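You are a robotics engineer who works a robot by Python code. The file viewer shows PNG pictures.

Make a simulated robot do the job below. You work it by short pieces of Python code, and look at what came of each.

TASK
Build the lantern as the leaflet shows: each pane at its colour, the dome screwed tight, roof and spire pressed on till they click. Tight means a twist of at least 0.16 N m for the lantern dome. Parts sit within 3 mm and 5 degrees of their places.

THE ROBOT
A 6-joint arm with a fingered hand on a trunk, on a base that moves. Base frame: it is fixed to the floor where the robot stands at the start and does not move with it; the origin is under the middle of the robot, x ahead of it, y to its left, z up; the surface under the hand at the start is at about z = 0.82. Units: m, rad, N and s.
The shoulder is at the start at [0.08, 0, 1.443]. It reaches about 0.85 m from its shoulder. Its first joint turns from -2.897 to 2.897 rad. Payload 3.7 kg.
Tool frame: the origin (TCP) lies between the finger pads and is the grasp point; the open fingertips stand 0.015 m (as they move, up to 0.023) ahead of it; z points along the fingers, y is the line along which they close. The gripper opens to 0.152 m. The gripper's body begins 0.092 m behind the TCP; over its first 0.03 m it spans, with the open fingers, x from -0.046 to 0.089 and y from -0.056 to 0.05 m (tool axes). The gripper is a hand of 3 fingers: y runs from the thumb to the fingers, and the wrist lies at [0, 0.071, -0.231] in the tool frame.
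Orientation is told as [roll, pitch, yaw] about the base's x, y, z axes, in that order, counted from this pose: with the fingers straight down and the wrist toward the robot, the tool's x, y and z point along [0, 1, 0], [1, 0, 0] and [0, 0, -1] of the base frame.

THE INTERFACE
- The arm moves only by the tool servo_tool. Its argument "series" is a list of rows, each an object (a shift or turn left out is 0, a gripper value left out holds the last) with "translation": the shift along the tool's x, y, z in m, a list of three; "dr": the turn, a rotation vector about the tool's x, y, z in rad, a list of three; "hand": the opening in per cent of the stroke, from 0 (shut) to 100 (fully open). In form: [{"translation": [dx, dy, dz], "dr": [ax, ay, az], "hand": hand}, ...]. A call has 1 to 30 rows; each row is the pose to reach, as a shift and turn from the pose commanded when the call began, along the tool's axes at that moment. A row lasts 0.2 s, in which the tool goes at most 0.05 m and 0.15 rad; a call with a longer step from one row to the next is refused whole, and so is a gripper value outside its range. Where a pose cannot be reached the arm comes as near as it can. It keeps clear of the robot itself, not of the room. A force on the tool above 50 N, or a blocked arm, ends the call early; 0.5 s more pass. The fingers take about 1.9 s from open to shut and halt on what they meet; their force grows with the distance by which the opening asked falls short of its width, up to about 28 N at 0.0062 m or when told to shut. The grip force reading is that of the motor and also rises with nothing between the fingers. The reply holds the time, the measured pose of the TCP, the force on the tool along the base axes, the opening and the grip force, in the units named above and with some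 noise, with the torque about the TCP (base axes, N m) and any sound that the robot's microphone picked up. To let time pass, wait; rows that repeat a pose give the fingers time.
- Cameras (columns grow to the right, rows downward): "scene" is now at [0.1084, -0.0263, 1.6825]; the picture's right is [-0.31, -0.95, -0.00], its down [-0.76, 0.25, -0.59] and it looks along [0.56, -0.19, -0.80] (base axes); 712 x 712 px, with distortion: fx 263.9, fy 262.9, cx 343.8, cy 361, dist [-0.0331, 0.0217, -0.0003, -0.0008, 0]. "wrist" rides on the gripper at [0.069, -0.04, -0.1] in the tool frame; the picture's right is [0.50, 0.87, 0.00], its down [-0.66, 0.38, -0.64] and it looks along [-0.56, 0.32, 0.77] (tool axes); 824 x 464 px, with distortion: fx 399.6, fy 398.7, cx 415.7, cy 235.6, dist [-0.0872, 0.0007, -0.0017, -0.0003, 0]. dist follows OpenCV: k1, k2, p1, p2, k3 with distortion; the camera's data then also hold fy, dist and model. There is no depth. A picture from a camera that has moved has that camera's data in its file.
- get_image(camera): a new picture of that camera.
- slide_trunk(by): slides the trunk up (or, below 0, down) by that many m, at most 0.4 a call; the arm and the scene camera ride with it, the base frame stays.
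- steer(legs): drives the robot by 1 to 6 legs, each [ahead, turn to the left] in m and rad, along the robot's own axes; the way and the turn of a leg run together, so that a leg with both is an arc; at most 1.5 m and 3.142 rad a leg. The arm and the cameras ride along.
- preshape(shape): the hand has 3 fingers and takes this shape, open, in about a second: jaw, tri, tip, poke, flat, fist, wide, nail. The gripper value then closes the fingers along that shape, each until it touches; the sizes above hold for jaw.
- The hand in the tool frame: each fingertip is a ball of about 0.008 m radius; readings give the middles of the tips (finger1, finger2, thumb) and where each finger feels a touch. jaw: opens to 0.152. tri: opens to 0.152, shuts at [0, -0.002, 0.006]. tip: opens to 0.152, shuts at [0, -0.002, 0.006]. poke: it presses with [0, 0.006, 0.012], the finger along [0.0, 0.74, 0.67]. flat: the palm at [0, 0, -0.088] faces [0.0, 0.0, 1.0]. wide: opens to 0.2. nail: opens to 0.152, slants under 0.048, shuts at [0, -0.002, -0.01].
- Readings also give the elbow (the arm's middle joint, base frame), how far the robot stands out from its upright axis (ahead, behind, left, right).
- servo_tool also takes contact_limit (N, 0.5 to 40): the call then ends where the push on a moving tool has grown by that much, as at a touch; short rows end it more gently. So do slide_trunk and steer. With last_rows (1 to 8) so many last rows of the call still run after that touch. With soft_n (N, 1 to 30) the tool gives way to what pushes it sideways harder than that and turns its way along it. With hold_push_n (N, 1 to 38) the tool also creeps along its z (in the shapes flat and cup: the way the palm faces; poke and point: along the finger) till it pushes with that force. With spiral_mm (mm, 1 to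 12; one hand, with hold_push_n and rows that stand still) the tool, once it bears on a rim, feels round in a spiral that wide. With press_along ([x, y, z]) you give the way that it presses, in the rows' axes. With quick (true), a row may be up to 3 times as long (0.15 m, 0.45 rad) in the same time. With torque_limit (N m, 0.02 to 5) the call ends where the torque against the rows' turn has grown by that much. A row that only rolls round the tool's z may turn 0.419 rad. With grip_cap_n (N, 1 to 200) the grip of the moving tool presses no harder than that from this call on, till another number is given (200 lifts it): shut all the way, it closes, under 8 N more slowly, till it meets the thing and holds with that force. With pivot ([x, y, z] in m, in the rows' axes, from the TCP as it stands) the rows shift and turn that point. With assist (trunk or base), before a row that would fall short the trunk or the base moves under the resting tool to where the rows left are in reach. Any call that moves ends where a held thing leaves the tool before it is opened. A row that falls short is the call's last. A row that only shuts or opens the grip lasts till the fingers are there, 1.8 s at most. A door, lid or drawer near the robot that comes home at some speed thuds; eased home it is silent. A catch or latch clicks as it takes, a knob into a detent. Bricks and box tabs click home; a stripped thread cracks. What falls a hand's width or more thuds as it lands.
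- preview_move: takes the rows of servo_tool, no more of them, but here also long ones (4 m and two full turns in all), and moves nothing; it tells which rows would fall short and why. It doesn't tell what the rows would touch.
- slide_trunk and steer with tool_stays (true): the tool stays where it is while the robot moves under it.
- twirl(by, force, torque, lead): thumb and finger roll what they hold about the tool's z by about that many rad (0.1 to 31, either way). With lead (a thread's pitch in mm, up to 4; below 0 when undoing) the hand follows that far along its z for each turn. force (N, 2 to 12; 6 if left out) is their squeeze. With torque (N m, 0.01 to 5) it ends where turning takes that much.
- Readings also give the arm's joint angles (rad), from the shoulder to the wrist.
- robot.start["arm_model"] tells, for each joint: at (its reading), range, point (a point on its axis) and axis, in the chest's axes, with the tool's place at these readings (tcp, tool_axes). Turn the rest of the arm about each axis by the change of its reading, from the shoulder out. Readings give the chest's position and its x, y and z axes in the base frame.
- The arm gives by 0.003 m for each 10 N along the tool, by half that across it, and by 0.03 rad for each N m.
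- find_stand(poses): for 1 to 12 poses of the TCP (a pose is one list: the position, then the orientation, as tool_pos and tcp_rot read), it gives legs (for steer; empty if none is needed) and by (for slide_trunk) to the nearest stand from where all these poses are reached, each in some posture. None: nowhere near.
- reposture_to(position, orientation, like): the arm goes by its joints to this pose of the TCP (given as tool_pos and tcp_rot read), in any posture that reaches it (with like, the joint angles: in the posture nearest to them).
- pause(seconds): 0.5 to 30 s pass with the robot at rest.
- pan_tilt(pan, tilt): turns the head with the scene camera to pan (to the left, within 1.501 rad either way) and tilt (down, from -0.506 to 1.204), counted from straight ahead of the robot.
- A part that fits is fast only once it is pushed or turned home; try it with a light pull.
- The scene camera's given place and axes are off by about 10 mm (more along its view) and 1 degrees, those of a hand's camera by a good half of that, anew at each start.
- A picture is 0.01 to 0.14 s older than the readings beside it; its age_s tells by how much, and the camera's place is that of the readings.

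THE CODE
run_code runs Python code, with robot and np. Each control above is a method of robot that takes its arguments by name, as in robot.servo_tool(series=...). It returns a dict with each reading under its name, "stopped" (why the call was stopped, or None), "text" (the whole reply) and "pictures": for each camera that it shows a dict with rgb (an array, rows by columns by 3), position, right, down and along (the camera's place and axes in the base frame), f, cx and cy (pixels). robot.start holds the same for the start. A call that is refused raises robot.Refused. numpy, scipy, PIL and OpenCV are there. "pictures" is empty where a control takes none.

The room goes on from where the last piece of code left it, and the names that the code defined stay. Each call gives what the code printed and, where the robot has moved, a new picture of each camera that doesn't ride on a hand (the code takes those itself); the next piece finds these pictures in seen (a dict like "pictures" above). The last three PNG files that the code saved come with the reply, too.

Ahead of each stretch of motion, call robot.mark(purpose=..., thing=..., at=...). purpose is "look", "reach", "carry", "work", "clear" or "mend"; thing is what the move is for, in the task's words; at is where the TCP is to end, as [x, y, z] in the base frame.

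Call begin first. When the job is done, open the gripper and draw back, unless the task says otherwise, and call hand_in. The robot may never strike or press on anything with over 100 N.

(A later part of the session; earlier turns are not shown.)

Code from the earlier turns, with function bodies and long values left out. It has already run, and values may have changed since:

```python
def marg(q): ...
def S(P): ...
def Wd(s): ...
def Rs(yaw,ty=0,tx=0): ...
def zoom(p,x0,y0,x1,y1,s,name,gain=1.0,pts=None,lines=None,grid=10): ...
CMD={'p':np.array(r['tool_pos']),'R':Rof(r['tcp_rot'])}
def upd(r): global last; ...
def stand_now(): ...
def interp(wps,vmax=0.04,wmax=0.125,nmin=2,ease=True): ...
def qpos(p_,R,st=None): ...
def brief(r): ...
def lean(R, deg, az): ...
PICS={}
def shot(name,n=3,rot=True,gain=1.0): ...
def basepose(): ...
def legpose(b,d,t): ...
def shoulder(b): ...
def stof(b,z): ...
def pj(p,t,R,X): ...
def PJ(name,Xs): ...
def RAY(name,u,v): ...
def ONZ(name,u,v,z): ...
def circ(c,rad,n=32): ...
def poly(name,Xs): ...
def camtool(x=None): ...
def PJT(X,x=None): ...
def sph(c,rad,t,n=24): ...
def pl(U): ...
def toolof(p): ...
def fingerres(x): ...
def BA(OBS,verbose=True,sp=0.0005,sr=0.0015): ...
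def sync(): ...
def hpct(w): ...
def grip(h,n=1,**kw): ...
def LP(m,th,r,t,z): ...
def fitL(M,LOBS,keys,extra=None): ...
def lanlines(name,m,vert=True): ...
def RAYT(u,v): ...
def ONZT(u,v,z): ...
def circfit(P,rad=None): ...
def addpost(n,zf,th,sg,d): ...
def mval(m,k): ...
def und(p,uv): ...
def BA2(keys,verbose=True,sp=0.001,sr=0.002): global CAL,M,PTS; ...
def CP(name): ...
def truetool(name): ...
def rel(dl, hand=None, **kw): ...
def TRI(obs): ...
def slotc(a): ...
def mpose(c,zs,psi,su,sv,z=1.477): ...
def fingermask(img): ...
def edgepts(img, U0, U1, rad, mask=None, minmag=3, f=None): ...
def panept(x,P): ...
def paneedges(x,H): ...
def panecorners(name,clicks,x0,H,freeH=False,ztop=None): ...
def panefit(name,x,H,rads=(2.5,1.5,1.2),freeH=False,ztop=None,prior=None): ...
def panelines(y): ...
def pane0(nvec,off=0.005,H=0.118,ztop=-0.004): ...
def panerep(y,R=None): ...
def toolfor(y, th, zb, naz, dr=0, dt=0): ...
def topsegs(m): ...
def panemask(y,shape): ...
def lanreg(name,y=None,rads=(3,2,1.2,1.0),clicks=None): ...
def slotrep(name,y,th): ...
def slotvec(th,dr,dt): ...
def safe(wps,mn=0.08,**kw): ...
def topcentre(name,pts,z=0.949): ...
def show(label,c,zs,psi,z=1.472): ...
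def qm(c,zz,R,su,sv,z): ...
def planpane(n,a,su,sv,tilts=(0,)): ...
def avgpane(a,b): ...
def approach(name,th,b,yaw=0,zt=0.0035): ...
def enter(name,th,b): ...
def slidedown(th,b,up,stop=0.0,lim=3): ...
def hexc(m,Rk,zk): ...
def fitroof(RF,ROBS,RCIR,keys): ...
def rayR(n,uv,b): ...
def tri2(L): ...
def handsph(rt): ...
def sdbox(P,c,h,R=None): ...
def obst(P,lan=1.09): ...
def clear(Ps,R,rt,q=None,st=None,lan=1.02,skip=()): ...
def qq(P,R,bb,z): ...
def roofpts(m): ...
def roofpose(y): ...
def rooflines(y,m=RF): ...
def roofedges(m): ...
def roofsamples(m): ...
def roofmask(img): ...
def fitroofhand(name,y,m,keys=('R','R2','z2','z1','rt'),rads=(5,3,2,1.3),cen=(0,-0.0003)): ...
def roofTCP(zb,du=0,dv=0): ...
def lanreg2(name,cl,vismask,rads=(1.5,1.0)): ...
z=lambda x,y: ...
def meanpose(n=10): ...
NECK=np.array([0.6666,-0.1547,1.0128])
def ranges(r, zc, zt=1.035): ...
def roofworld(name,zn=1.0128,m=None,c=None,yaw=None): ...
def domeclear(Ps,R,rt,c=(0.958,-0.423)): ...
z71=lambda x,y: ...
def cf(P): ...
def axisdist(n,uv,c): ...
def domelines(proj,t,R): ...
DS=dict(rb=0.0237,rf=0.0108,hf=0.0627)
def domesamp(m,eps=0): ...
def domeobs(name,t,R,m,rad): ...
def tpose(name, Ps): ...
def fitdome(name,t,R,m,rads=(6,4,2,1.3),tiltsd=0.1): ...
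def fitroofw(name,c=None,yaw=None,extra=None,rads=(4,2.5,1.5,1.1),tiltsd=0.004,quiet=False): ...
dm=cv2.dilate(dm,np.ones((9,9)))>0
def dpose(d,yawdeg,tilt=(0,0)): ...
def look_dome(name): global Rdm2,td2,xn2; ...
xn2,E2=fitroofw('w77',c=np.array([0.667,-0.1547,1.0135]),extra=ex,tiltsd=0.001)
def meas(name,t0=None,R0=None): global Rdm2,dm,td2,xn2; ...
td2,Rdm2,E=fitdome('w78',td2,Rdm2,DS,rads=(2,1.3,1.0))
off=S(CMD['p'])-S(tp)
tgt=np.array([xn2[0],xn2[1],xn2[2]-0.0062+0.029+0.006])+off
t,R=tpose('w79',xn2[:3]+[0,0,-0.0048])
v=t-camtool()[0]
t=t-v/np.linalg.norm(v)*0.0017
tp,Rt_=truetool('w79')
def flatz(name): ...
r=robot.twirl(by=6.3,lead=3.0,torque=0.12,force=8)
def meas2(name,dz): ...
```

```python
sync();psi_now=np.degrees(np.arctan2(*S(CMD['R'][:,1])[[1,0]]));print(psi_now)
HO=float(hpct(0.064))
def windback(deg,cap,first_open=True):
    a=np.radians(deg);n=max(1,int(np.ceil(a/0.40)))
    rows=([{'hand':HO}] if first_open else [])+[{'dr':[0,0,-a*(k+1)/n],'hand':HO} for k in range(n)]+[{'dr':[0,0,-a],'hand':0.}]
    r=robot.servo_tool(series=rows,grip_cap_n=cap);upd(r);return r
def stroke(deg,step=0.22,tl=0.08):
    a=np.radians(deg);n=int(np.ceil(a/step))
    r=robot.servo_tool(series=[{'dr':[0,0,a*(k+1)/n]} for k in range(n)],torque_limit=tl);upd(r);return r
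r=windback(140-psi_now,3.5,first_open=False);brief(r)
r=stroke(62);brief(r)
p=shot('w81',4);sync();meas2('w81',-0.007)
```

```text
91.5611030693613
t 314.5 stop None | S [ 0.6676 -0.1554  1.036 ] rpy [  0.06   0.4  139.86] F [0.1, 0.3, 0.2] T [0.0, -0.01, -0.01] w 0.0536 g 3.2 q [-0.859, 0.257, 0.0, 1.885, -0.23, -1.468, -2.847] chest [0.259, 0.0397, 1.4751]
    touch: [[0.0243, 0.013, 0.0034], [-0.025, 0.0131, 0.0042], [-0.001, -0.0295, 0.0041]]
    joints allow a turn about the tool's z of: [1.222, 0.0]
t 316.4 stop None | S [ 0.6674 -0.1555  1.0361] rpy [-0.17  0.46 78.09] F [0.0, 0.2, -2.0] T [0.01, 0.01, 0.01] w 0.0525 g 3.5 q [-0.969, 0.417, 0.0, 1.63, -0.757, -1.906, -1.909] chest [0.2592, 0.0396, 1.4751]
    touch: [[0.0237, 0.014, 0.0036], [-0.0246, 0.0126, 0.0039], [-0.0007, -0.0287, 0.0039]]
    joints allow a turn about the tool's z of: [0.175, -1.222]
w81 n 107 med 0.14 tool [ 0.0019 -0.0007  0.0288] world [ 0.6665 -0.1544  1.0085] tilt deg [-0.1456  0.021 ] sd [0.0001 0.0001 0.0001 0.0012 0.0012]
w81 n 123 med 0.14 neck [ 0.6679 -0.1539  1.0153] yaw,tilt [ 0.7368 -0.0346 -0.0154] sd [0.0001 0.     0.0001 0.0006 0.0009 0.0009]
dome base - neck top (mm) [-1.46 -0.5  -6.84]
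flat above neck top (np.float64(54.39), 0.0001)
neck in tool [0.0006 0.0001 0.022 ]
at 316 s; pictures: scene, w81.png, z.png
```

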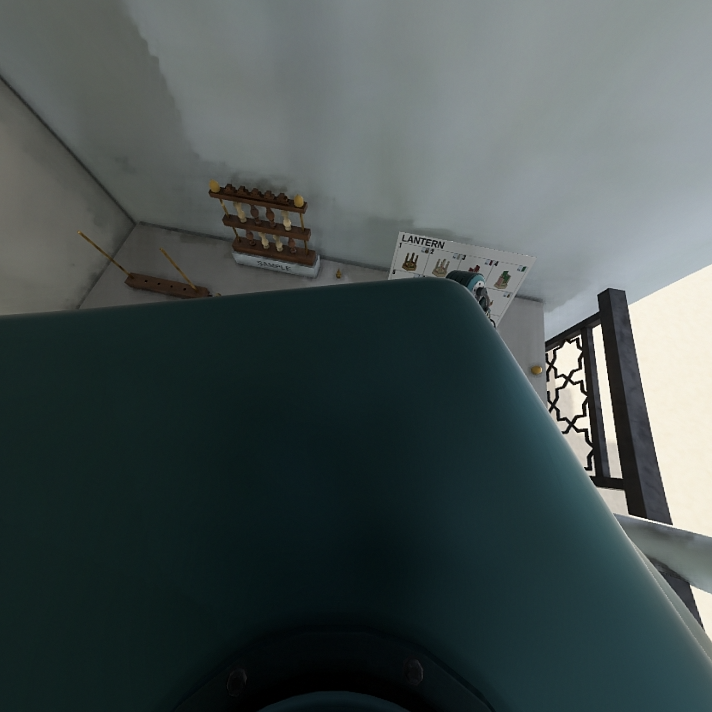

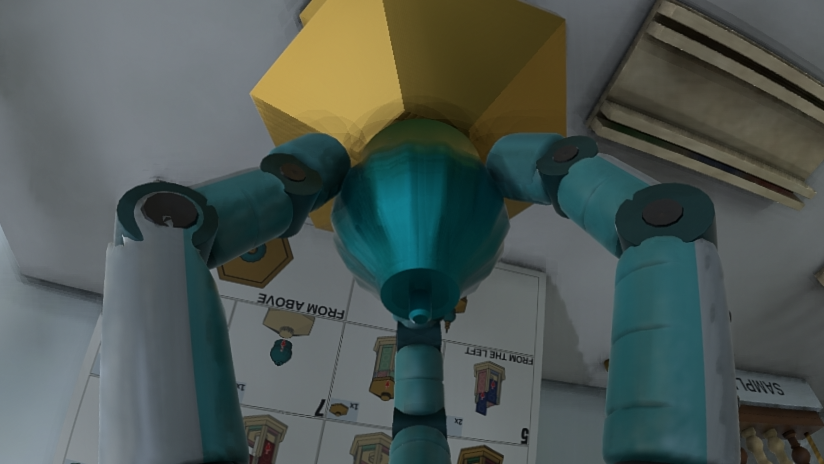

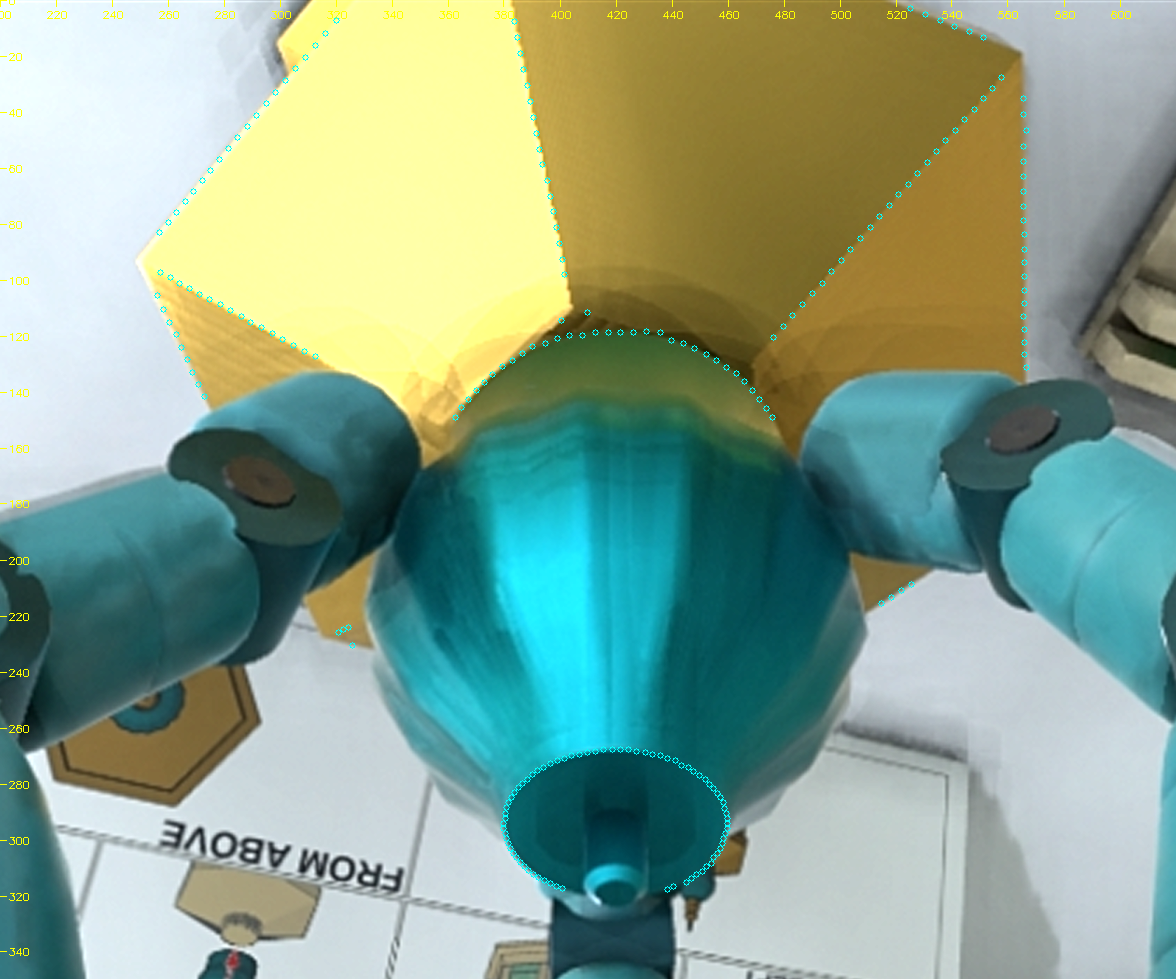

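```python
import io,contextlib
def quietmeas(name):
    with contextlib.redirect_stdout(io.StringIO()):
        p=shot(name,3);sync()
        global td2,Rdm2,xn2
        td2,Rdm2,E=fitdome(name,td2,Rdm2,DS,rads=(3,2,1.3))
        xn2,E2=fitroofw(name,c=xn2[:3],yaw=np.degrees(xn2[3]),extra=dm,tiltsd=0.001,rads=(6,4,2.5,1.5,1.1))
    return flatz(name)[0],np.degrees(xn2[3]),xn2[:2]
hprev=54.39;nshot=82
for k in range(6):
    r=windback(62,3.5)
    if r['stopped']: print('windback',r['text']);break
    r=stroke(62);name='w%d'%nshot;nshot+=1
    h,yw,c=quietmeas(name)
    print(name,'t',r['t'],'stop',r['stopped'],'rpy',np.degrees(r['tcp_rot']).round(1),'F',r['ft_force'],'T',r['wrist_torque'],'g',r['grip_force'],'h',h,'yaw %.2f'%yw,c,[l for l in r['text'].split('\n') if 'heard' in l])
    if r['stopped'] or hprev-h<0.25 or abs(yw-0.77)>1 or 'heard' in r['text']: break
    hprev=h
```

```text
w82 t 320.8 stop None rpy [-0.5  0.2 65.9] F [-0.1, 0.0, 0.6] T [0.02, 0.03, 0.02] g 3.5 h 53.91 yaw 0.75 [ 0.6675 -0.1532] []
w83 t 325.6 stop None rpy [-0.6  0.5 66.4] F [-1.2, -0.2, 0.7] T [0.03, 0.04, 0.0] g 3.8 h 53.39 yaw 0.64 [ 0.6663 -0.1543] []
w84 t 330.4 stop None rpy [-0.5  0.6 66.3] F [2.8, -1.0, 0.5] T [-0.02, -0.01, 0.06] g 2.9 h 52.76 yaw 0.81 [ 0.6673 -0.153 ] []
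w85 t 334.9 stop None rpy [-0.5  0.3 66.1] F [-0.3, -0.3, -1.2] T [0.0, -0.01, 0.02] g 3.9 h 52.35 yaw 0.75 [ 0.6674 -0.153 ] []
w86 t 339.7 stop None rpy [-0.5  0.2 66.3] F [1.6, -0.1, -0.4] T [0.02, -0.01, 0.04] g 3.2 h 51.86 yaw 0.73 [ 0.6664 -0.1548] []
w87 t 344.2 stop None rpy [-0.3  0.5 66.3] F [0.1, 0.8, 0.6] T [0.04, 0.04, 0.04] g 3.5 h 51.29 yaw 0.73 [ 0.6678 -0.1551] []
at 344 s; pictures: scene, w85.png, w86.png, w87.png
```

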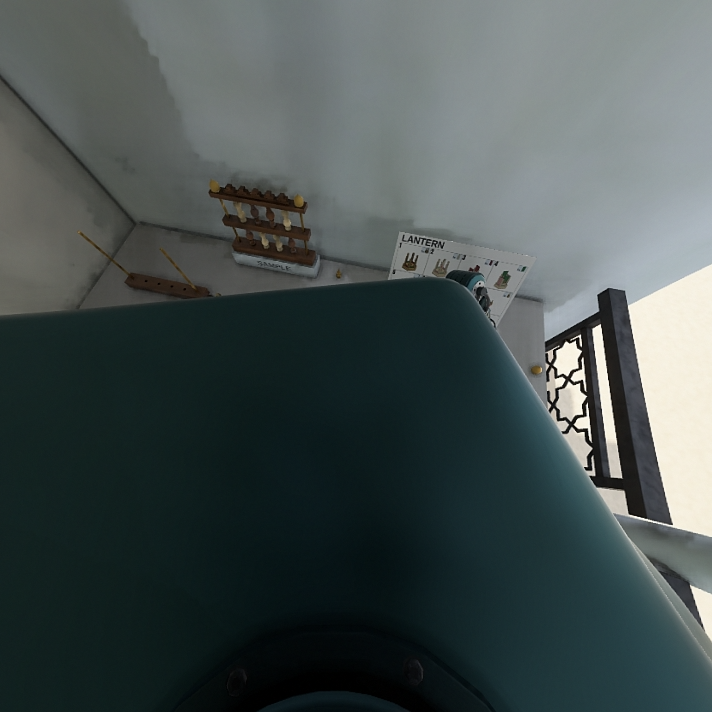

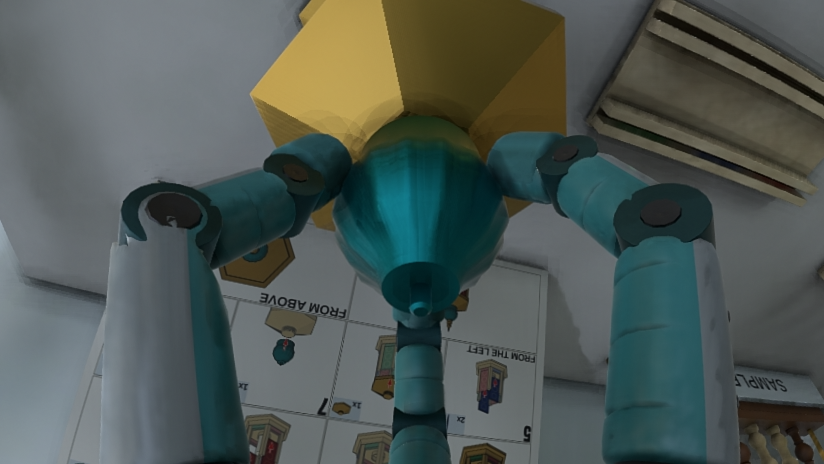

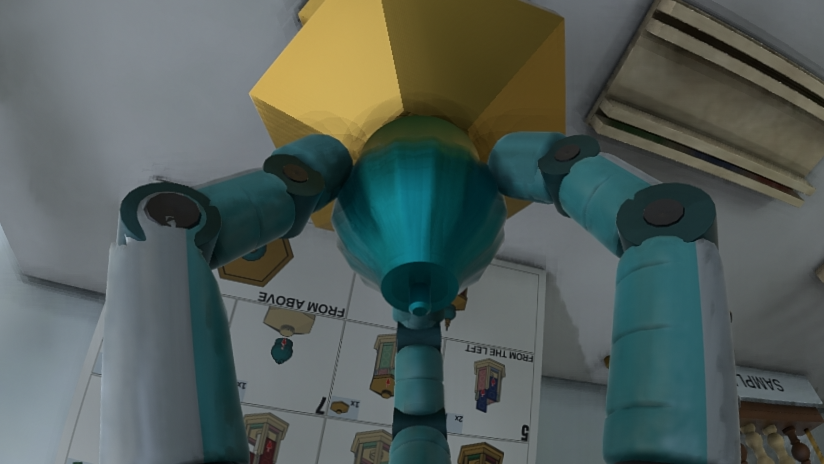

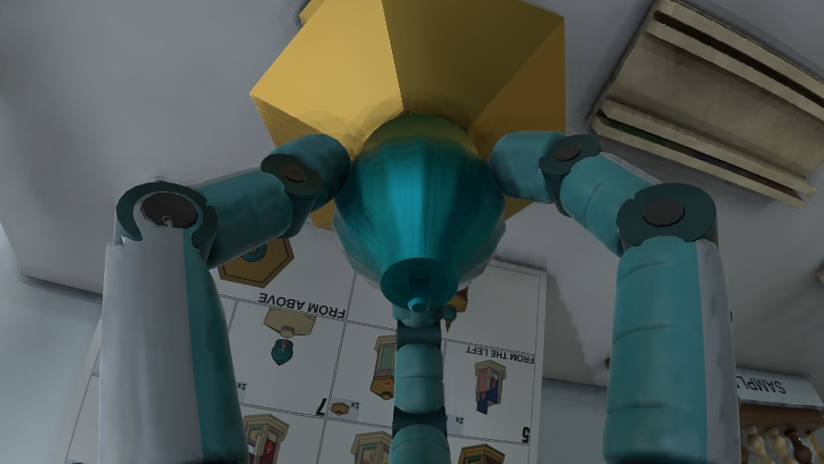

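```python
for k in range(6):
    r=windback(62,3.5)
    if r['stopped']: print('windback',r['text']);break
    r=stroke(62,step=0.16,tl=0.08);name='w%d'%nshot;nshot+=1
    h,yw,c=quietmeas(name)
    print(name,'t',r['t'],'stop',r['stopped'],'rpy',np.degrees(r['tcp_rot']).round(1),'F',r['ft_force'],'T',r['wrist_torque'],'g',r['grip_force'],'h',h,'yaw %.2f'%yw,c,[l for l in r['text'].split('\n') if 'heard' in l])
    if r['stopped'] or hprev-h<0.3 or abs(yw-0.77)>1 or 'heard' in r['text'] or r['wrist_torque'][2]>0.085: break
    hprev=h
```

```text
w88 t 348.9 stop None rpy [-0.3  0.5 66.5] F [-1.4, 0.1, -0.2] T [0.03, 0.0, 0.0] g 3.2 h 50.79 yaw 0.72 [ 0.6679 -0.155 ] []
w89 t 353.7 stop None rpy [-0.5  0.7 66.3] F [-0.8, -0.9, 0.1] T [0.02, 0.04, 0.03] g 3.5 h 50.3 yaw 0.67 [ 0.6679 -0.155 ] []
w90 t 358.5 stop None rpy [-0.5  0.4 66.3] F [1.2, -1.7, -1.0] T [-0.04, 0.0, 0.03] g 3.6 h 49.72 yaw 0.84 [ 0.6669 -0.1539] []
w91 t 363.6 stop None rpy [-0.5  0.3 66.4] F [0.1, -0.7, -0.7] T [0.01, 0.03, 0.03] g 3.5 h 49.16 yaw 0.72 [ 0.6685 -0.1535] []
w92 t 368.3 stop None rpy [-0.6  0.5 66.5] F [-0.2, 1.2, 0.4] T [0.04, 0.01, -0.01] g 3.7 h 48.66 yaw 0.70 [ 0.6685 -0.1536] []
w93 t 372.9 stop stopped in row 6: the torque grew by the amount asked; the commanded pose is now the measured one rpy [-0.3  0.5 90. ] F [0.4, -0.8, -0.2] T [0.0, 0.02, -0.17] g 3.5 h 48.41 yaw 0.73 [ 0.6665 -0.1542] []
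at 373 s; pictures: scene, w91.png, w92.png, w93.png
```

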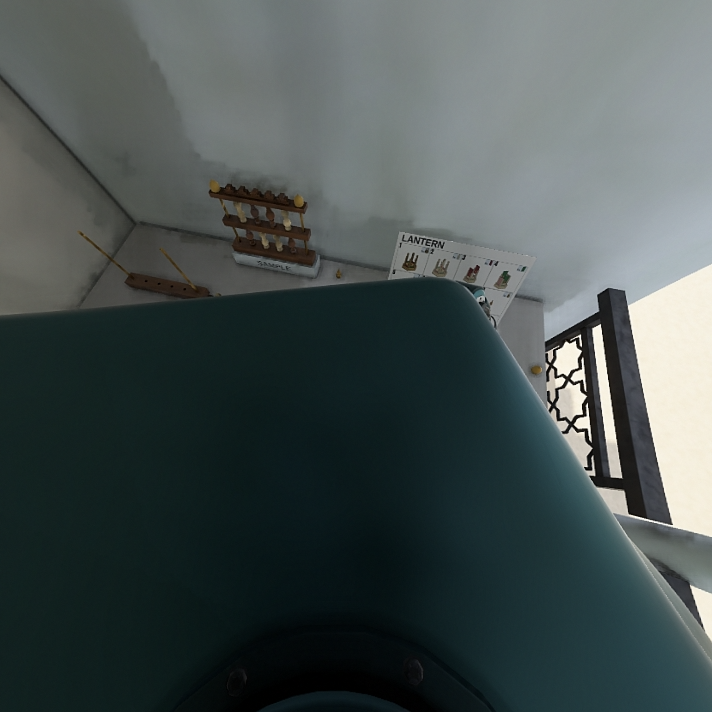

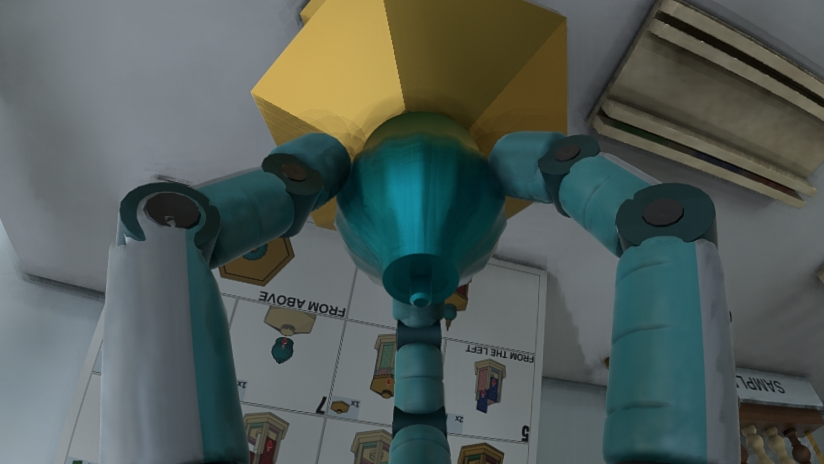

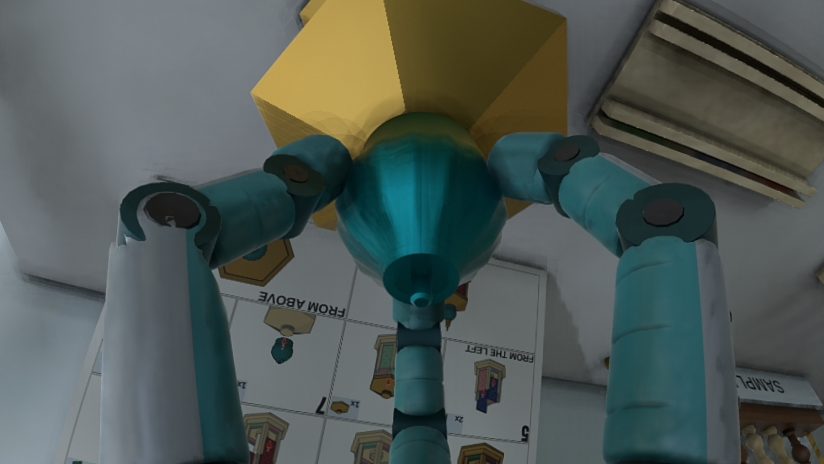

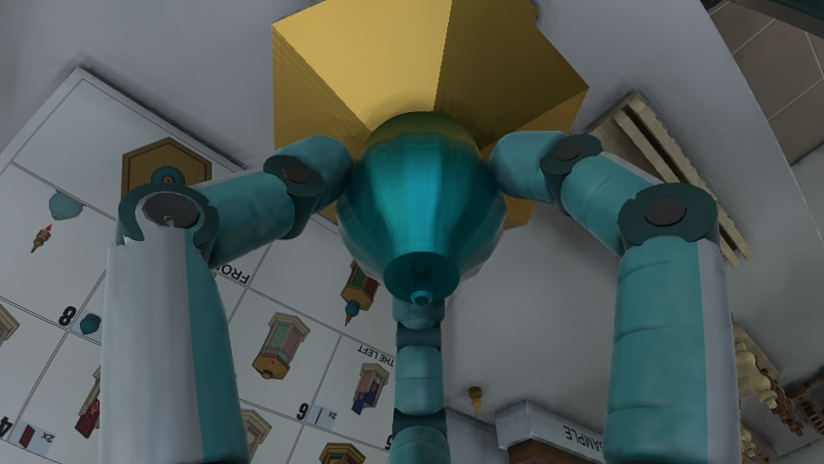

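```python
log=[]
def tstep(a,cap=None):
    kw={} if cap is None else dict(grip_cap_n=cap)
    r=robot.servo_tool(series=[{'dr':[0,0,a],'hand':0.}],**kw);upd(r)
    log.append((r['t'],round(np.degrees(r['tcp_rot'][2]),1),r['wrist_torque'][2],r['grip_force']));print(log[-1],r['ft_force'],r['stopped'],[l for l in r['text'].split('\n') if 'heard' in l]);return r
r=tstep(0.025,7)
for k in range(4):
    if r['wrist_torque'][2]>=0.17 or 'heard' in r['text']: break
    r=tstep(0.03)
print(quietmeas('w94'))
```

```text
(373.6, np.float64(88.9), 0.02, 7.0) [-0.3, -1.3, -0.4] None []
(374.3, np.float64(87.6), 0.18, 6.9) [-0.2, -1.0, -0.2] None []
(np.float64(48.48), np.float64(0.8766609392906501), array([ 0.6683, -0.1535]))
at 374 s; pictures: scene, w94.png
```

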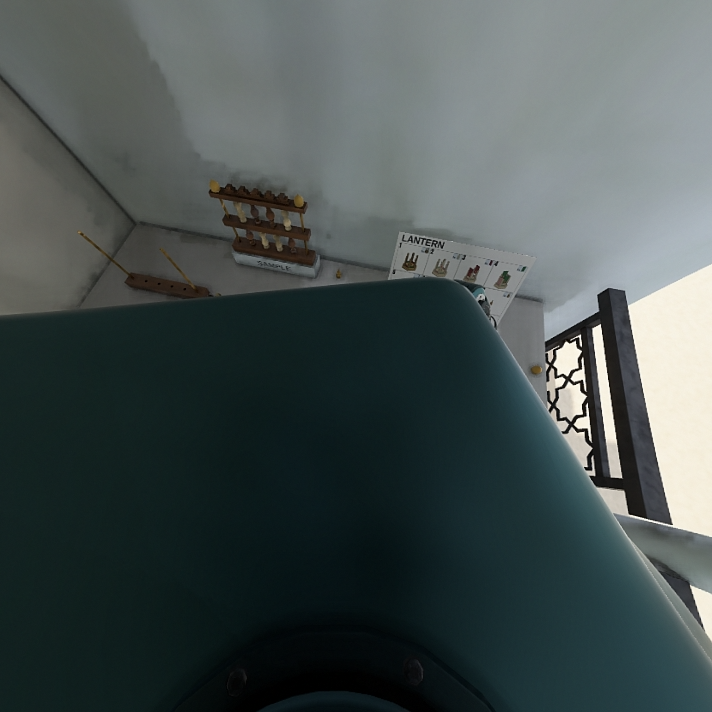

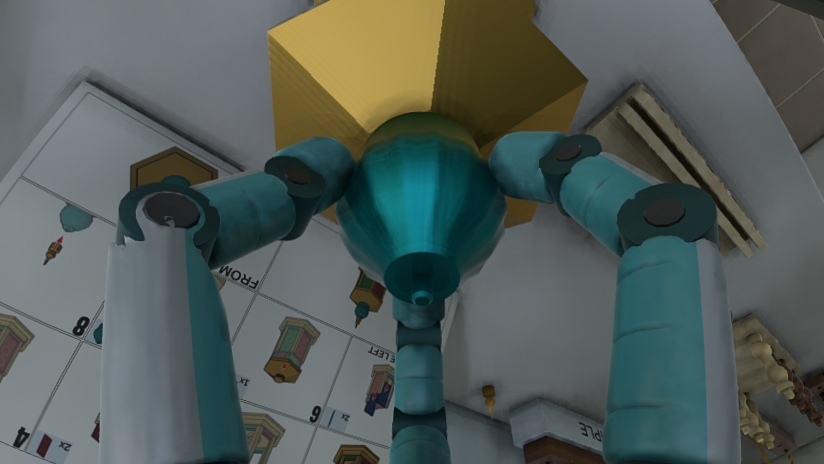

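```python
r=tstep(0.014)
r=robot.pause(seconds=0.5);upd(r);print(r['wrist_torque'])
print(quietmeas('w95'))
```

```text
(375.0, np.float64(86.6), 0.22, 6.7) [-0.3, -1.1, 0.8] None []
[0.01, 0.0, 0.25]
(np.float64(48.47), np.float64(0.9376842753413143), array([ 0.6678, -0.153 ]))
at 375 s; pictures: scene, w95.png
```

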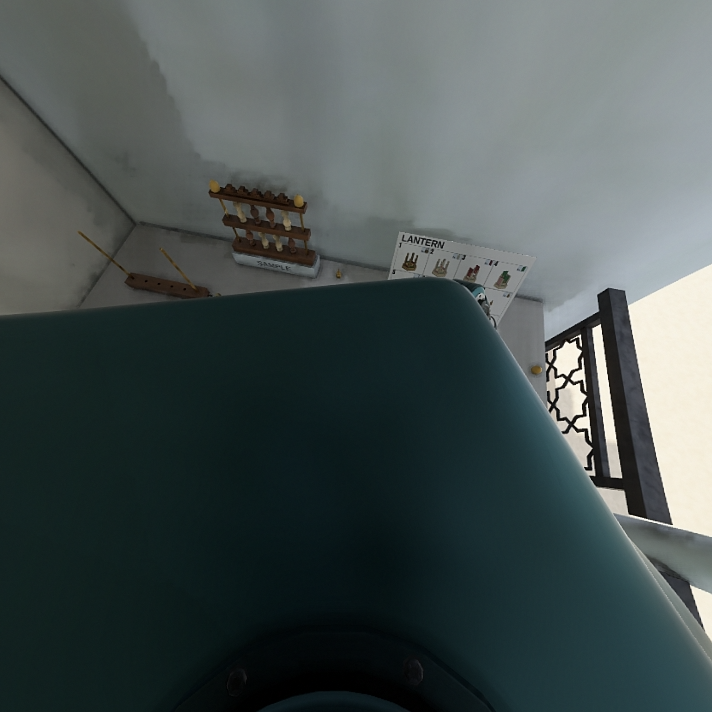

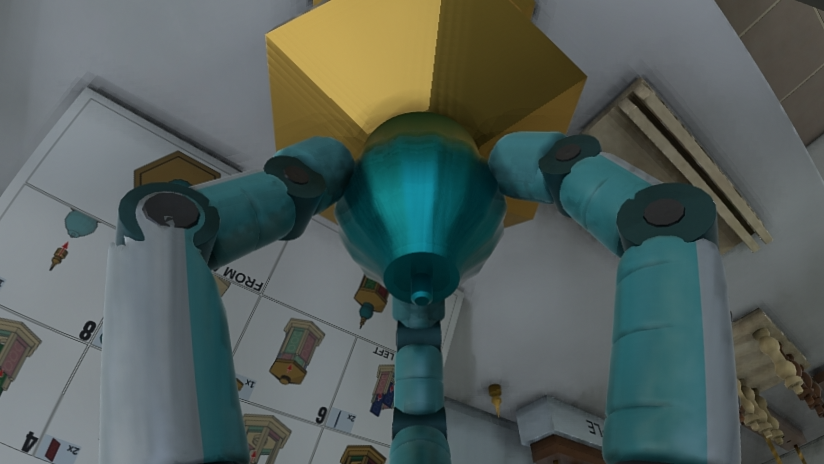

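```python
L=[]
SP0=np.array([0.9895,0.253,0.84])
for n in PICS:
    try:
        t,R=CP(n);d=Wd(SP0)-t;c=R.T@d
        if c[2]>0 and np.hypot(c[0],c[1])/c[2]<1.2:
            u=PJ(n,SP0)[0];H_,W_=PICS[n]['rgb'].shape[:2]
            if 0<u[0]<W_ and 0<u[1]<H_: L.append((n,u.round(),round(np.linalg.norm(d),2),S(t).round(2)))
    except Exception as e: pass
L=sorted(L,key=lambda l:l[2])[:10]
for l in L: print(l)
zoom(PICS['w61'],60,155,175,270,9,'z.png',gain=2.0,grid=10)
zoom(PICS['w75'],310,280,370,340,14,'z2.png',gain=1.8,grid=10)
```

```text
('w59', array([114., 207.]), np.float64(0.22), array([0.84, 0.18, 0.98]))
('w60', array([117., 211.]), np.float64(0.22), array([0.84, 0.18, 0.98]))
('w61', array([117., 212.]), np.float64(0.22), array([0.84, 0.18, 0.98]))
('w62', array([113., 207.]), np.float64(0.22), array([0.83, 0.18, 0.98]))
('w58', array([150., 179.]), np.float64(0.25), array([0.83, 0.18, 1.01]))
('w63', array([232.,  84.]), np.float64(0.34), array([0.84, 0.18, 1.14]))
('w57', array([235.,  90.]), np.float64(0.35), array([0.83, 0.18, 1.14]))
('w21', array([151., 293.]), np.float64(0.46), array([0.63, 0.13, 1.09]))
('w22', array([158., 283.]), np.float64(0.47), array([0.62, 0.13, 1.11]))
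('w36', array([598., 399.]), np.float64(0.52), array([0.57, 0.04, 1.05]))
at 375 s; pictures: z.png, z2.png
```

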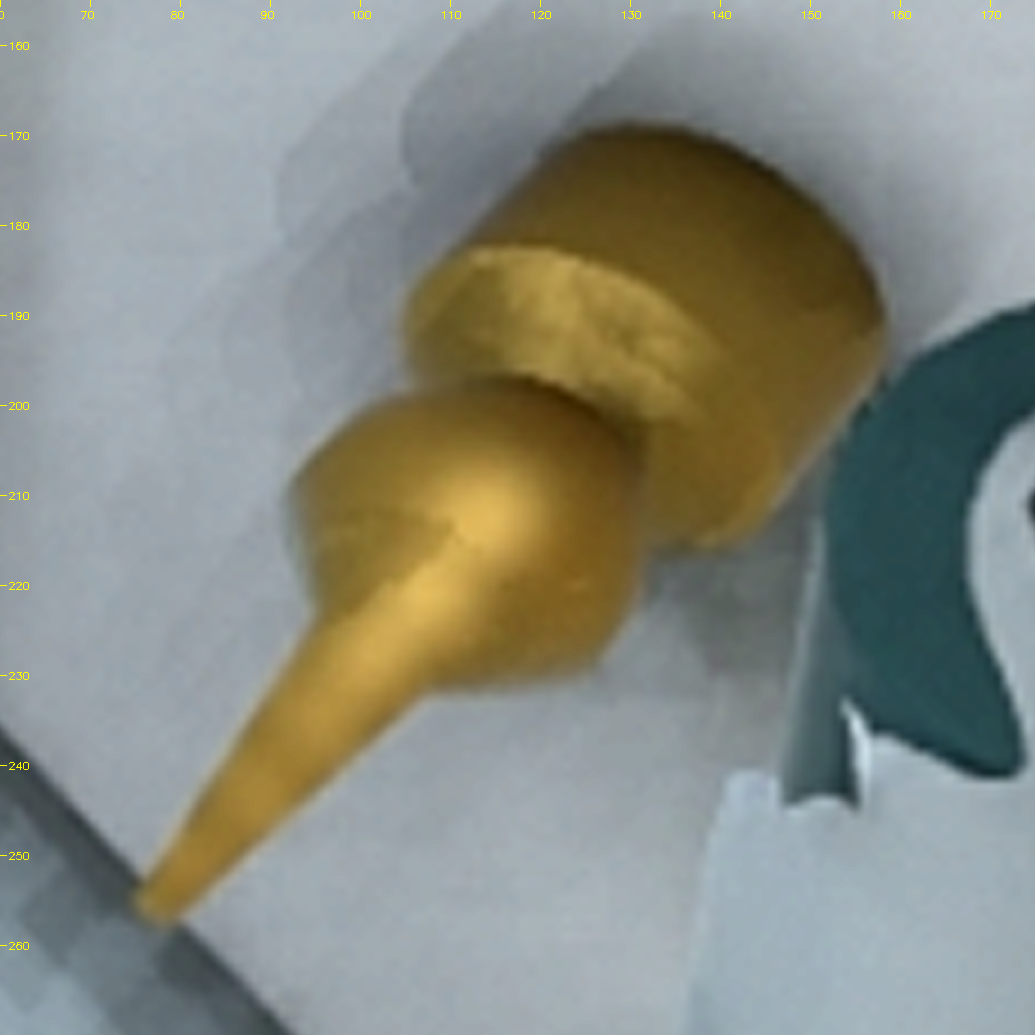

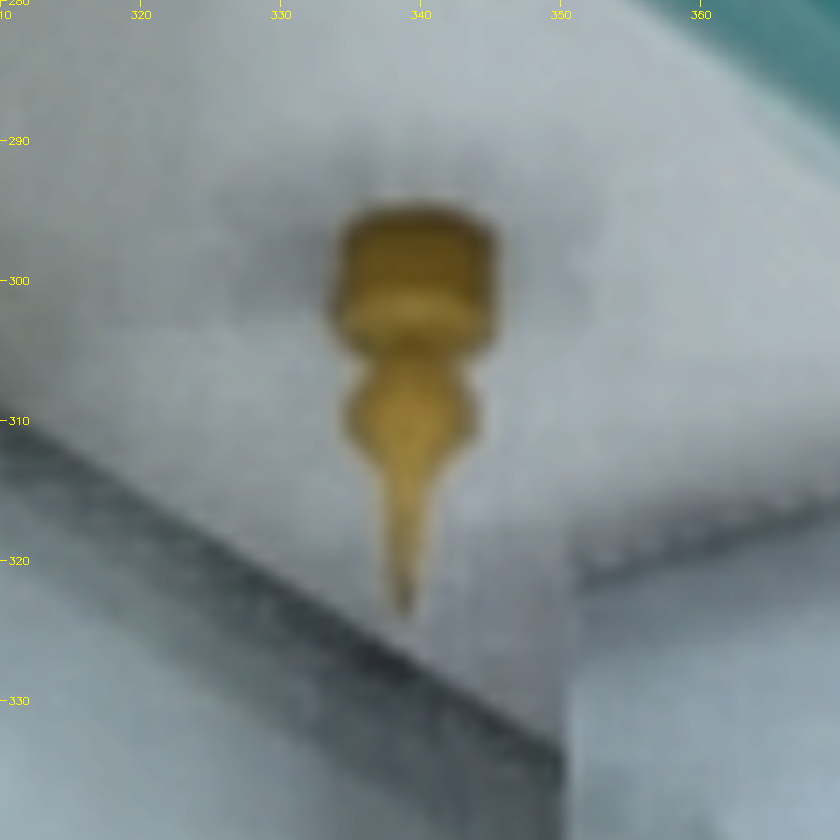

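```python
z61=lambda x,y:(60+x/9,155+y/9);z75=lambda x,y:(310+x/14,280+y/14)
tip,e=TRI([('w61',z61(155,912)),('w75',z75(403,620))]);print(tip,e)
cS=tip[:2]
Pb=np.array([ONZ('w61',*z61(*a),0.821) for a in [(580,138),(640,123),(720,138),(800,190),(860,255),(886,330)]]);print(circfit(Pb))
print([axisdist('w61',z61(x,y),cS) for x,y in [(570,145),(415,290),(402,335),(288,500),(316,612),(135,900),(880,360),(760,530),(640,570),(595,668),(425,697),(175,925)]])
print([axisdist('w75',z75(x,y),cS) for x,y in [(342,240),(332,315),(367,360),(346,420),(385,485),(497,240),(495,330),(455,360),(480,420),(438,480)]])
b0=basepose();print(b0)
res=[]
for legs in ([[0,1.45]],[[0,1.4],[0.04,0]],[[0,1.4],[0.07,0]],[[0,1.4],[0.1,0]]):
    b=b0
    for d,t in legs:b=legpose(b,d,t)
    out=[]
    for zc in (1.15,1.2,1.25,1.3):
        st=stof(b,zc)
        for psi in range(110,180,5):
            for ld,az in [(0,0)]+[(l,a) for l in (4,8,12) for a in (0,30,60)]:
                R=lean(Rs(psi),ld,az) if ld else Rs(psi);P=np.r_[cS,0.843];q=qpos(Wd(P),R,st)
                if q is None or marg(q)<0.12 or q[3]<0.3: continue
                c,k=clear(P,R,0.024,q,st,lan=1.07);out.append((round(c,4),k,zc,psi,ld,az,round(marg(q),2),round(q[3],2)))
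    sh=shoulder(b);d=NECK[:2]-sh;print(legs,sh,'lantern r %.3f az %.0f'%(np.linalg.norm(d),np.degrees(np.arctan2(d[1],d[0]))))
    for ld in (0,4,8,12): print('   ',ld,[tuple(map(lambda v:v if isinstance(v,(str,int)) else float(v),x)) for x in sorted([x for x in out if x[4]==ld],reverse=True)[:2]])
    print('    place',[(psi,qq([NECK[0],NECK[1],1.10],Rs(psi),b,1.477),qq([NECK[0],NECK[1],1.08],Rs(psi),b,1.477)) for psi in (80,90,100,110,120)])
```

```text
[0.9913 0.2534 0.8695] [[-0.7, 0.7], [0.1, -0.2]]
(array([0.9884, 0.2518, 0.0096]), np.float64(0.0001734476015713398))
[(0.0097, 0.8167), (0.01, 0.8313), (0.009, 0.834), (0.0075, 0.8464), (0.0032, 0.8506), (0.0009, 0.8691), (0.0093, 0.8156), (0.0101, 0.8308), (0.0068, 0.8374), (0.0081, 0.8442), (0.0029, 0.8512), (0.001, 0.869)]
[(0.0097, 0.8186), (0.0104, 0.8291), (0.0059, 0.8352), (0.0081, 0.8435), (0.003, 0.8521), (0.0093, 0.818), (0.0095, 0.8306), (0.0048, 0.8349), (0.0081, 0.8431), (0.0033, 0.8513)]
[ 0.2456  0.0901 -1.2066]
[[0, 1.45]] [0.3232 0.1094] lantern r 0.433 az -38
    0 []
    4 [(0.0116, 'wall', 1.15, 175, 4, 0, 0.29, 0.33), (0.0111, 'wall', 1.15, 175, 4, 30, 0.28, 0.33)]
    8 [(0.0198, 'wall', 1.15, 155, 8, 0, 0.37, 0.41), (0.0188, 'wall', 1.15, 155, 8, 30, 0.41, 0.44)]
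    12 [(0.0291, 'wall', 1.15, 140, 12, 30, 0.44, 0.48), (0.0287, 'sbase', 1.15, 140, 12, 0, 0.36, 0.39)]
    place [(80, '0.09/1.81', '0.14/1.78'), (90, '0.16/1.86', '0.21/1.83'), (100, '0.22/1.91', '0.28/1.87'), (110, '0.27/1.94', '0.33/1.91'), (120, '0.19/1.97', '0.21/1.94')]
[[0, 1.4], [0.04, 0]] [0.3634 0.1132] lantern r 0.405 az -41
    0 [(0.0153, 'wall', 1.2, 150, 0, 0, 0.27, 0.31), (0.0153, 'wall', 1.15, 150, 0, 0, 0.54, 0.58)]
    4 [(0.0223, 'screen', 1.2, 140, 4, 30, 0.48, 0.51), (0.0223, 'screen', 1.15, 140, 4, 30, 0.64, 0.67)]
    8 [(0.0293, 'wall', 1.25, 135, 8, 30, 0.36, 0.4), (0.0293, 'wall', 1.2, 135, 8, 30, 0.65, 0.68)]
    12 [(0.0355, 'wall', 1.25, 130, 12, 30, 0.58, 0.61), (0.0355, 'wall', 1.2, 130, 12, 30, 0.67, 0.8)]
    place [(80, '0.07/1.96', '0.12/1.92'), (90, '0.14/2.00', '0.19/1.97'), (100, '0.19/2.04', '0.26/2.00'), (110, '0.24/2.07', '0.29/2.04'), (120, '0.12/2.09', '0.14/2.06')]
[[0, 1.4], [0.07, 0]] [0.3928 0.1189] lantern r 0.387 az -45
    0 [(0.0153, 'wall', 1.25, 150, 0, 0, 0.67, 0.71), (0.0153, 'wall', 1.2, 150, 0, 0, 0.65, 0.87)]
    4 [(0.0223, 'screen', 1.3, 140, 4, 30, 0.44, 0.48), (0.0223, 'screen', 1.25, 140, 4, 30, 0.73, 0.77)]
    8 [(0.0293, 'wall', 1.3, 135, 8, 30, 0.61, 0.65), (0.0293, 'wall', 1.25, 135, 8, 30, 0.7, 0.88)]
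    12 [(0.0355, 'wall', 1.3, 130, 12, 30, 0.73, 0.76), (0.0355, 'wall', 1.25, 130, 12, 30, 0.67, 0.96)]
    place [(80, '0.07/2.04', '0.12/2.01'), (90, '0.13/2.08', '0.19/2.05'), (100, '0.18/2.12', '0.25/2.08'), (110, '0.21/2.15', '0.23/2.11'), (120, '0.07/2.17', '0.09/2.13')]
[[0, 1.4], [0.1, 0]] [0.4222 0.1247] lantern r 0.371 az -49
    0 [(0.0153, 'wall', 1.3, 150, 0, 0, 0.78, 0.84), (0.0153, 'wall', 1.25, 150, 0, 0, 0.66, 1.02)]
    4 [(0.0223, 'screen', 1.3, 140, 4, 30, 0.76, 0.89), (0.0223, 'screen', 1.25, 140, 4, 30, 0.61, 1.06)]
    8 [(0.0293, 'wall', 1.3, 135, 8, 30, 0.73, 0.97), (0.0293, 'wall', 1.25, 135, 8, 30, 0.59, 1.13)]
    12 [(0.0355, 'wall', 1.3, 130, 12, 30, 0.71, 1.04), (0.0355, 'wall', 1.25, 130, 12, 30, 0.57, 1.19)]
    place [(80, '0.07/2.12', '0.13/2.08'), (90, '0.13/2.16', '0.19/2.12'), (100, '0.18/2.19', '0.25/2.15'), (110, '0.15/2.22', '0.18/2.18'), (120, '0.02/2.23', '0.03/2.19')]
at 375 s; pictures: none, as the robot has not moved
```

```python
PICS['s9']=dict(seen['scene']);PICS['s9']['rgb']=np.array(seen['scene']['rgb'])
print('bar',ONZ('s9',128,277,0.83),ONZ('s9',208,292,0.83))
legsS=[[0,1.12],[0.072,0]]
b=basepose()
for d,t in legsS:b=legpose(b,d,t)
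bS=b;sh=shoulder(b);d=NECK[:2]-sh;print(b,sh,'spire r',np.linalg.norm(cS-sh),'lantern r %.3f az %.0f'%(np.linalg.norm(d),np.degrees(np.arctan2(d[1],d[0]))))
Rsp=lean(Rs(141),4,30)
for zc in (1.2,1.23,1.25,1.27):
    print(zc,[qq(np.r_[0.990,0.2527,z_],Rsp,b,zc) for z_ in (0.843,0.9,0.92)],[clear(np.r_[0.990,0.2527,z_],Rsp,0.024,qpos(Wd([0.990,0.2527,z_]),Rsp,stof(b,zc)),stof(b,zc),lan=1.07) for z_ in (0.843,0.9)])
print('place',[(psi,qq([NECK[0],NECK[1],1.11],Rs(psi),b,1.477),qq([NECK[0],NECK[1],1.085],Rs(psi),b,1.477),qq([NECK[0],NECK[1],1.145],Rs(psi),b,1.477)) for psi in (90,100,105,110,115,120)])
print('rise',[(psi,qq([NECK[0],NECK[1],1.11],Rs(psi),basepose(),1.475)) for psi in (98,105,110,120)])
```

```text
bar [0.7666 1.0642 0.83  ] [0.7796 0.7245 0.83  ]
[ 0.3173  0.0839 -0.0866] [0.397  0.0769] spire r 0.6199314635195188 lantern r 0.355 az -41
1.2 ['0.60/0.84', '0.47/0.94', '0.43/0.96'] [(np.float64(0.02410398818106975), 'wall'), (np.float64(0.02410398818106975), 'wall')]
1.23 ['0.69/0.75', '0.54/0.90', '0.49/0.93'] [(np.float64(0.02410398818106975), 'wall'), (np.float64(0.02410398818106975), 'wall')]
1.25 ['0.63/0.67', '0.58/0.86', '0.54/0.90'] [(np.float64(0.02410398818106975), 'wall'), (np.float64(0.02410398818106975), 'wall')]
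1.27 ['0.52/0.55', '0.64/0.80', '0.58/0.86'] [(np.float64(0.02410398818106975), 'wall'), (np.float64(0.02410398818106975), 'wall')]
place [(90, '0.03/2.20', '0.11/2.16', '-0.08/2.25'), (100, '0.08/2.24', '0.17/2.20', '-0.03/2.29'), (105, '0.11/2.26', '0.20/2.21', '-0.01/2.31'), (110, '0.13/2.27', '0.22/2.23', '0.00/2.32'), (115, '0.15/2.28', '0.21/2.24', '0.02/2.34'), (120, '0.11/2.29', '0.14/2.25', '0.03/2.35')]
rise [(98, '0.08/1.88'), (105, '0.12/1.91'), (110, '0.15/1.93'), (120, '0.20/1.97')]
at 375 s; pictures: none, as the robot has not moved
```

```python
sync();Pc=S(CMD['p'])
robot.mark(purpose='clear',thing='dome',at=Wd([Pc[0],Pc[1],1.108]).tolist())
r=grip(hpct(0.068),1,grip_cap_n=18);assert 'touch' not in r['text']
sync()
r=safe([(Wd([Pc[0]+0.002,Pc[1]-0.001,1.075]),Rs(105)),(Wd([Pc[0]+0.012,Pc[1]-0.004,1.108]),Rs(112))])
p=shot('w96',4);print(sync())
assert not r['stopped'] and r['tool_pos'][2]>1.102
robot.mark(purpose='reach',thing='spire',at=Wd([0.990,0.2527,0.843]).tolist())
r=robot.steer(legs=legsS);upd(r);brief(r)
p=shot('w97',4);print(sync(),basepose())
```

```text
t 376.7 stop None | S [ 0.6684 -0.1541  1.0372] rpy [-0.23  0.11 97.57] F [-0.4, -0.3, -0.6] T [0.0, 0.0, 0.02] w 0.0677 g 0.0 q [-0.953, 0.354, 0.0, 1.735, -0.649, -1.737, -2.183] chest [0.2587, 0.04, 1.4768]
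    mean force: [-0.01, -0.82, 0.45]
    joints allow a turn about the tool's z of: [0.524, -0.873]
[[0.0381, 0.021, 0.006], [-0.0358, 0.0206, 0.0055], [-0.0002, -0.0419, 0.0052]]
min margin 0.20
t 378.0 stop None | S [ 0.6791 -0.1579  1.108 ] rpy [  0.11   0.34 112.19] F [0.4, 0.0, 0.1] T [0.02, 0.0, 0.01] w 0.0678 g 0.2 q [-0.934, 0.447, 0.0, 1.885, -0.559, -1.812, -2.513] chest [0.2588, 0.04, 1.4768]
    joints allow a turn about the tool's z of: [0.349, -0.524]
[ 0.68   -0.1561  1.1076]
t 382.4 stop None | S [0.7312 0.3666 1.1076] rpy [  0.17   0.17 176.3 ] F [-0.8, -0.5, -0.4] T [0.03, 0.02, 0.02] w 0.0678 g 0.2 q [-0.932, 0.45, 0.0, 1.881, -0.552, -1.813, -2.512] chest [0.328, 0.0192, 1.4769]
[0.7294 0.3675 1.107 ] [ 0.3176  0.084  -0.0873]
at 382 s; pictures: scene, w96.png, w97.png
```

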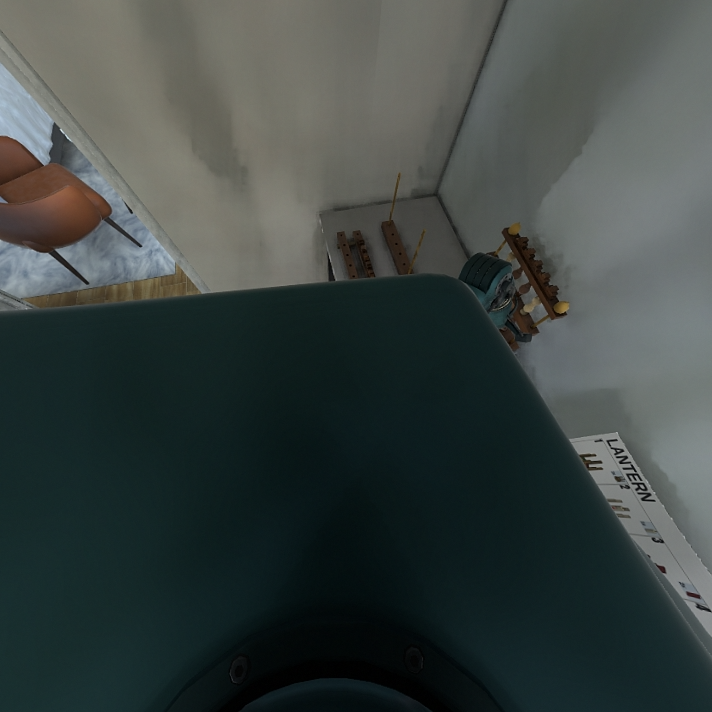

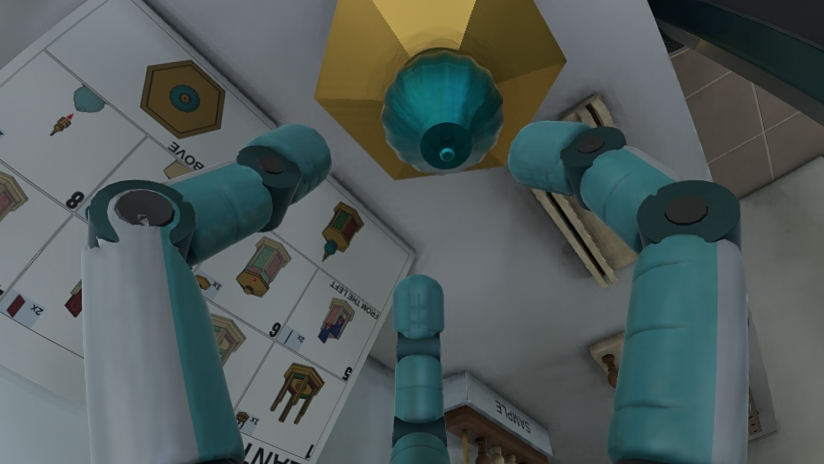

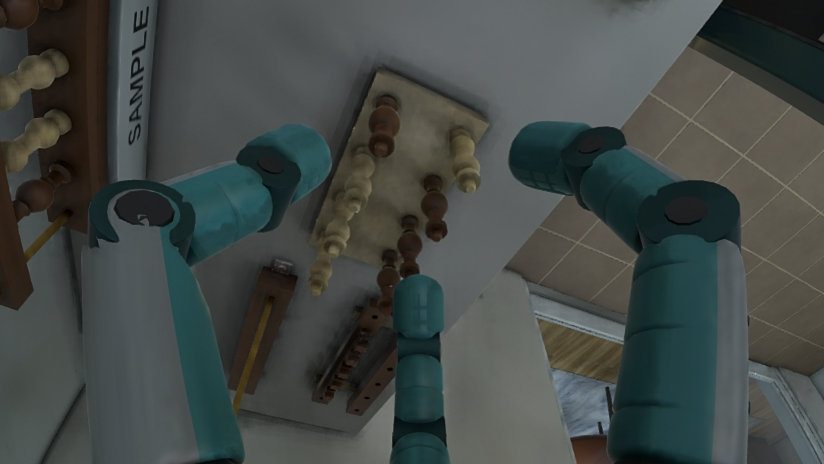

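```python
sync();st=stand_now()
Ph=np.array([0.978,0.247,1.12])
wps=[(Wd([0.86,0.275,1.115]),lean(Rs(155),2,30)),(Wd(Ph),Rsp)]
cs=[]
for p_,R in interp(wps):
    q=qpos(p_,R);c=clear(S(p_),R,0.03,q,st,lan=1.07);cs.append(c[0]);print(S(p_),round(marg(q),2),round(c[0],3),c[1])
assert min(cs)>0.02
r=safe(wps,hand=hpct(0.036));print(r['fingertips'])
p=shot('w98',4);print(sync())
L=poly('w98',[(1.06,-0.2,0.821),(1.06,0.1,0.821),(1.06,0.25,0.821),(1.06,0.34,0.821)])+poly('w98',[(1.07,0.0,0.821),(1.07,0.1,0.821),(1.07,0.25,0.821),(1.07,0.34,0.821)])+poly('w98',[(0.978,0.35,0.86),(0.978,0.35,1.0),(0.978,0.35,1.14),(1.022,0.35,1.14),(1.022,0.35,1.0),(1.022,0.35,0.86)])
zoom(PICS['w98'],0,0,824,464,1.6,'z.png',gain=1.6,lines=L,pts=PJ('w98',[tip]),grid=40)
```

```text
[0.7437 0.3529 1.1081] 0.2 0.163 screen
[0.771  0.3287 1.1099] 0.21 0.14 screen
[0.7997 0.3074 1.1117] 0.24 0.123 screen
[0.8294 0.2895 1.1134] 0.26 0.112 screen
[0.8599 0.275  1.115 ] 0.3 0.107 screen
[0.8919 0.2635 1.1165] 0.35 0.081 screen
[0.926  0.2546 1.118 ] 0.41 0.054 screen
[0.9616 0.2486 1.1194] 0.49 0.039 screen
[0.978 0.247 1.12 ] 0.54 0.033 wall
min margin 0.20
t 385.3 stop None | S [0.9778 0.2458 1.121 ] rpy [ -3.95   1.72 140.95] F [0.8, 0.4, 0.0] T [-0.01, -0.01, 0.0] w 0.0359 g 0.0 q [-0.468, 0.916, 0.0, 0.991, -0.592, -1.468, -2.128] chest [0.3281, 0.0189, 1.4766]
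    joints allow a turn about the tool's z of: [0.524, -0.698]
[[0.0219, 0.0125, 0.0061], [-0.0226, 0.0136, 0.0063], [-0.0006, -0.026, 0.0068]]
[0.9777 0.2473 1.1206]
at 385 s; pictures: scene, w98.png, z.png
```

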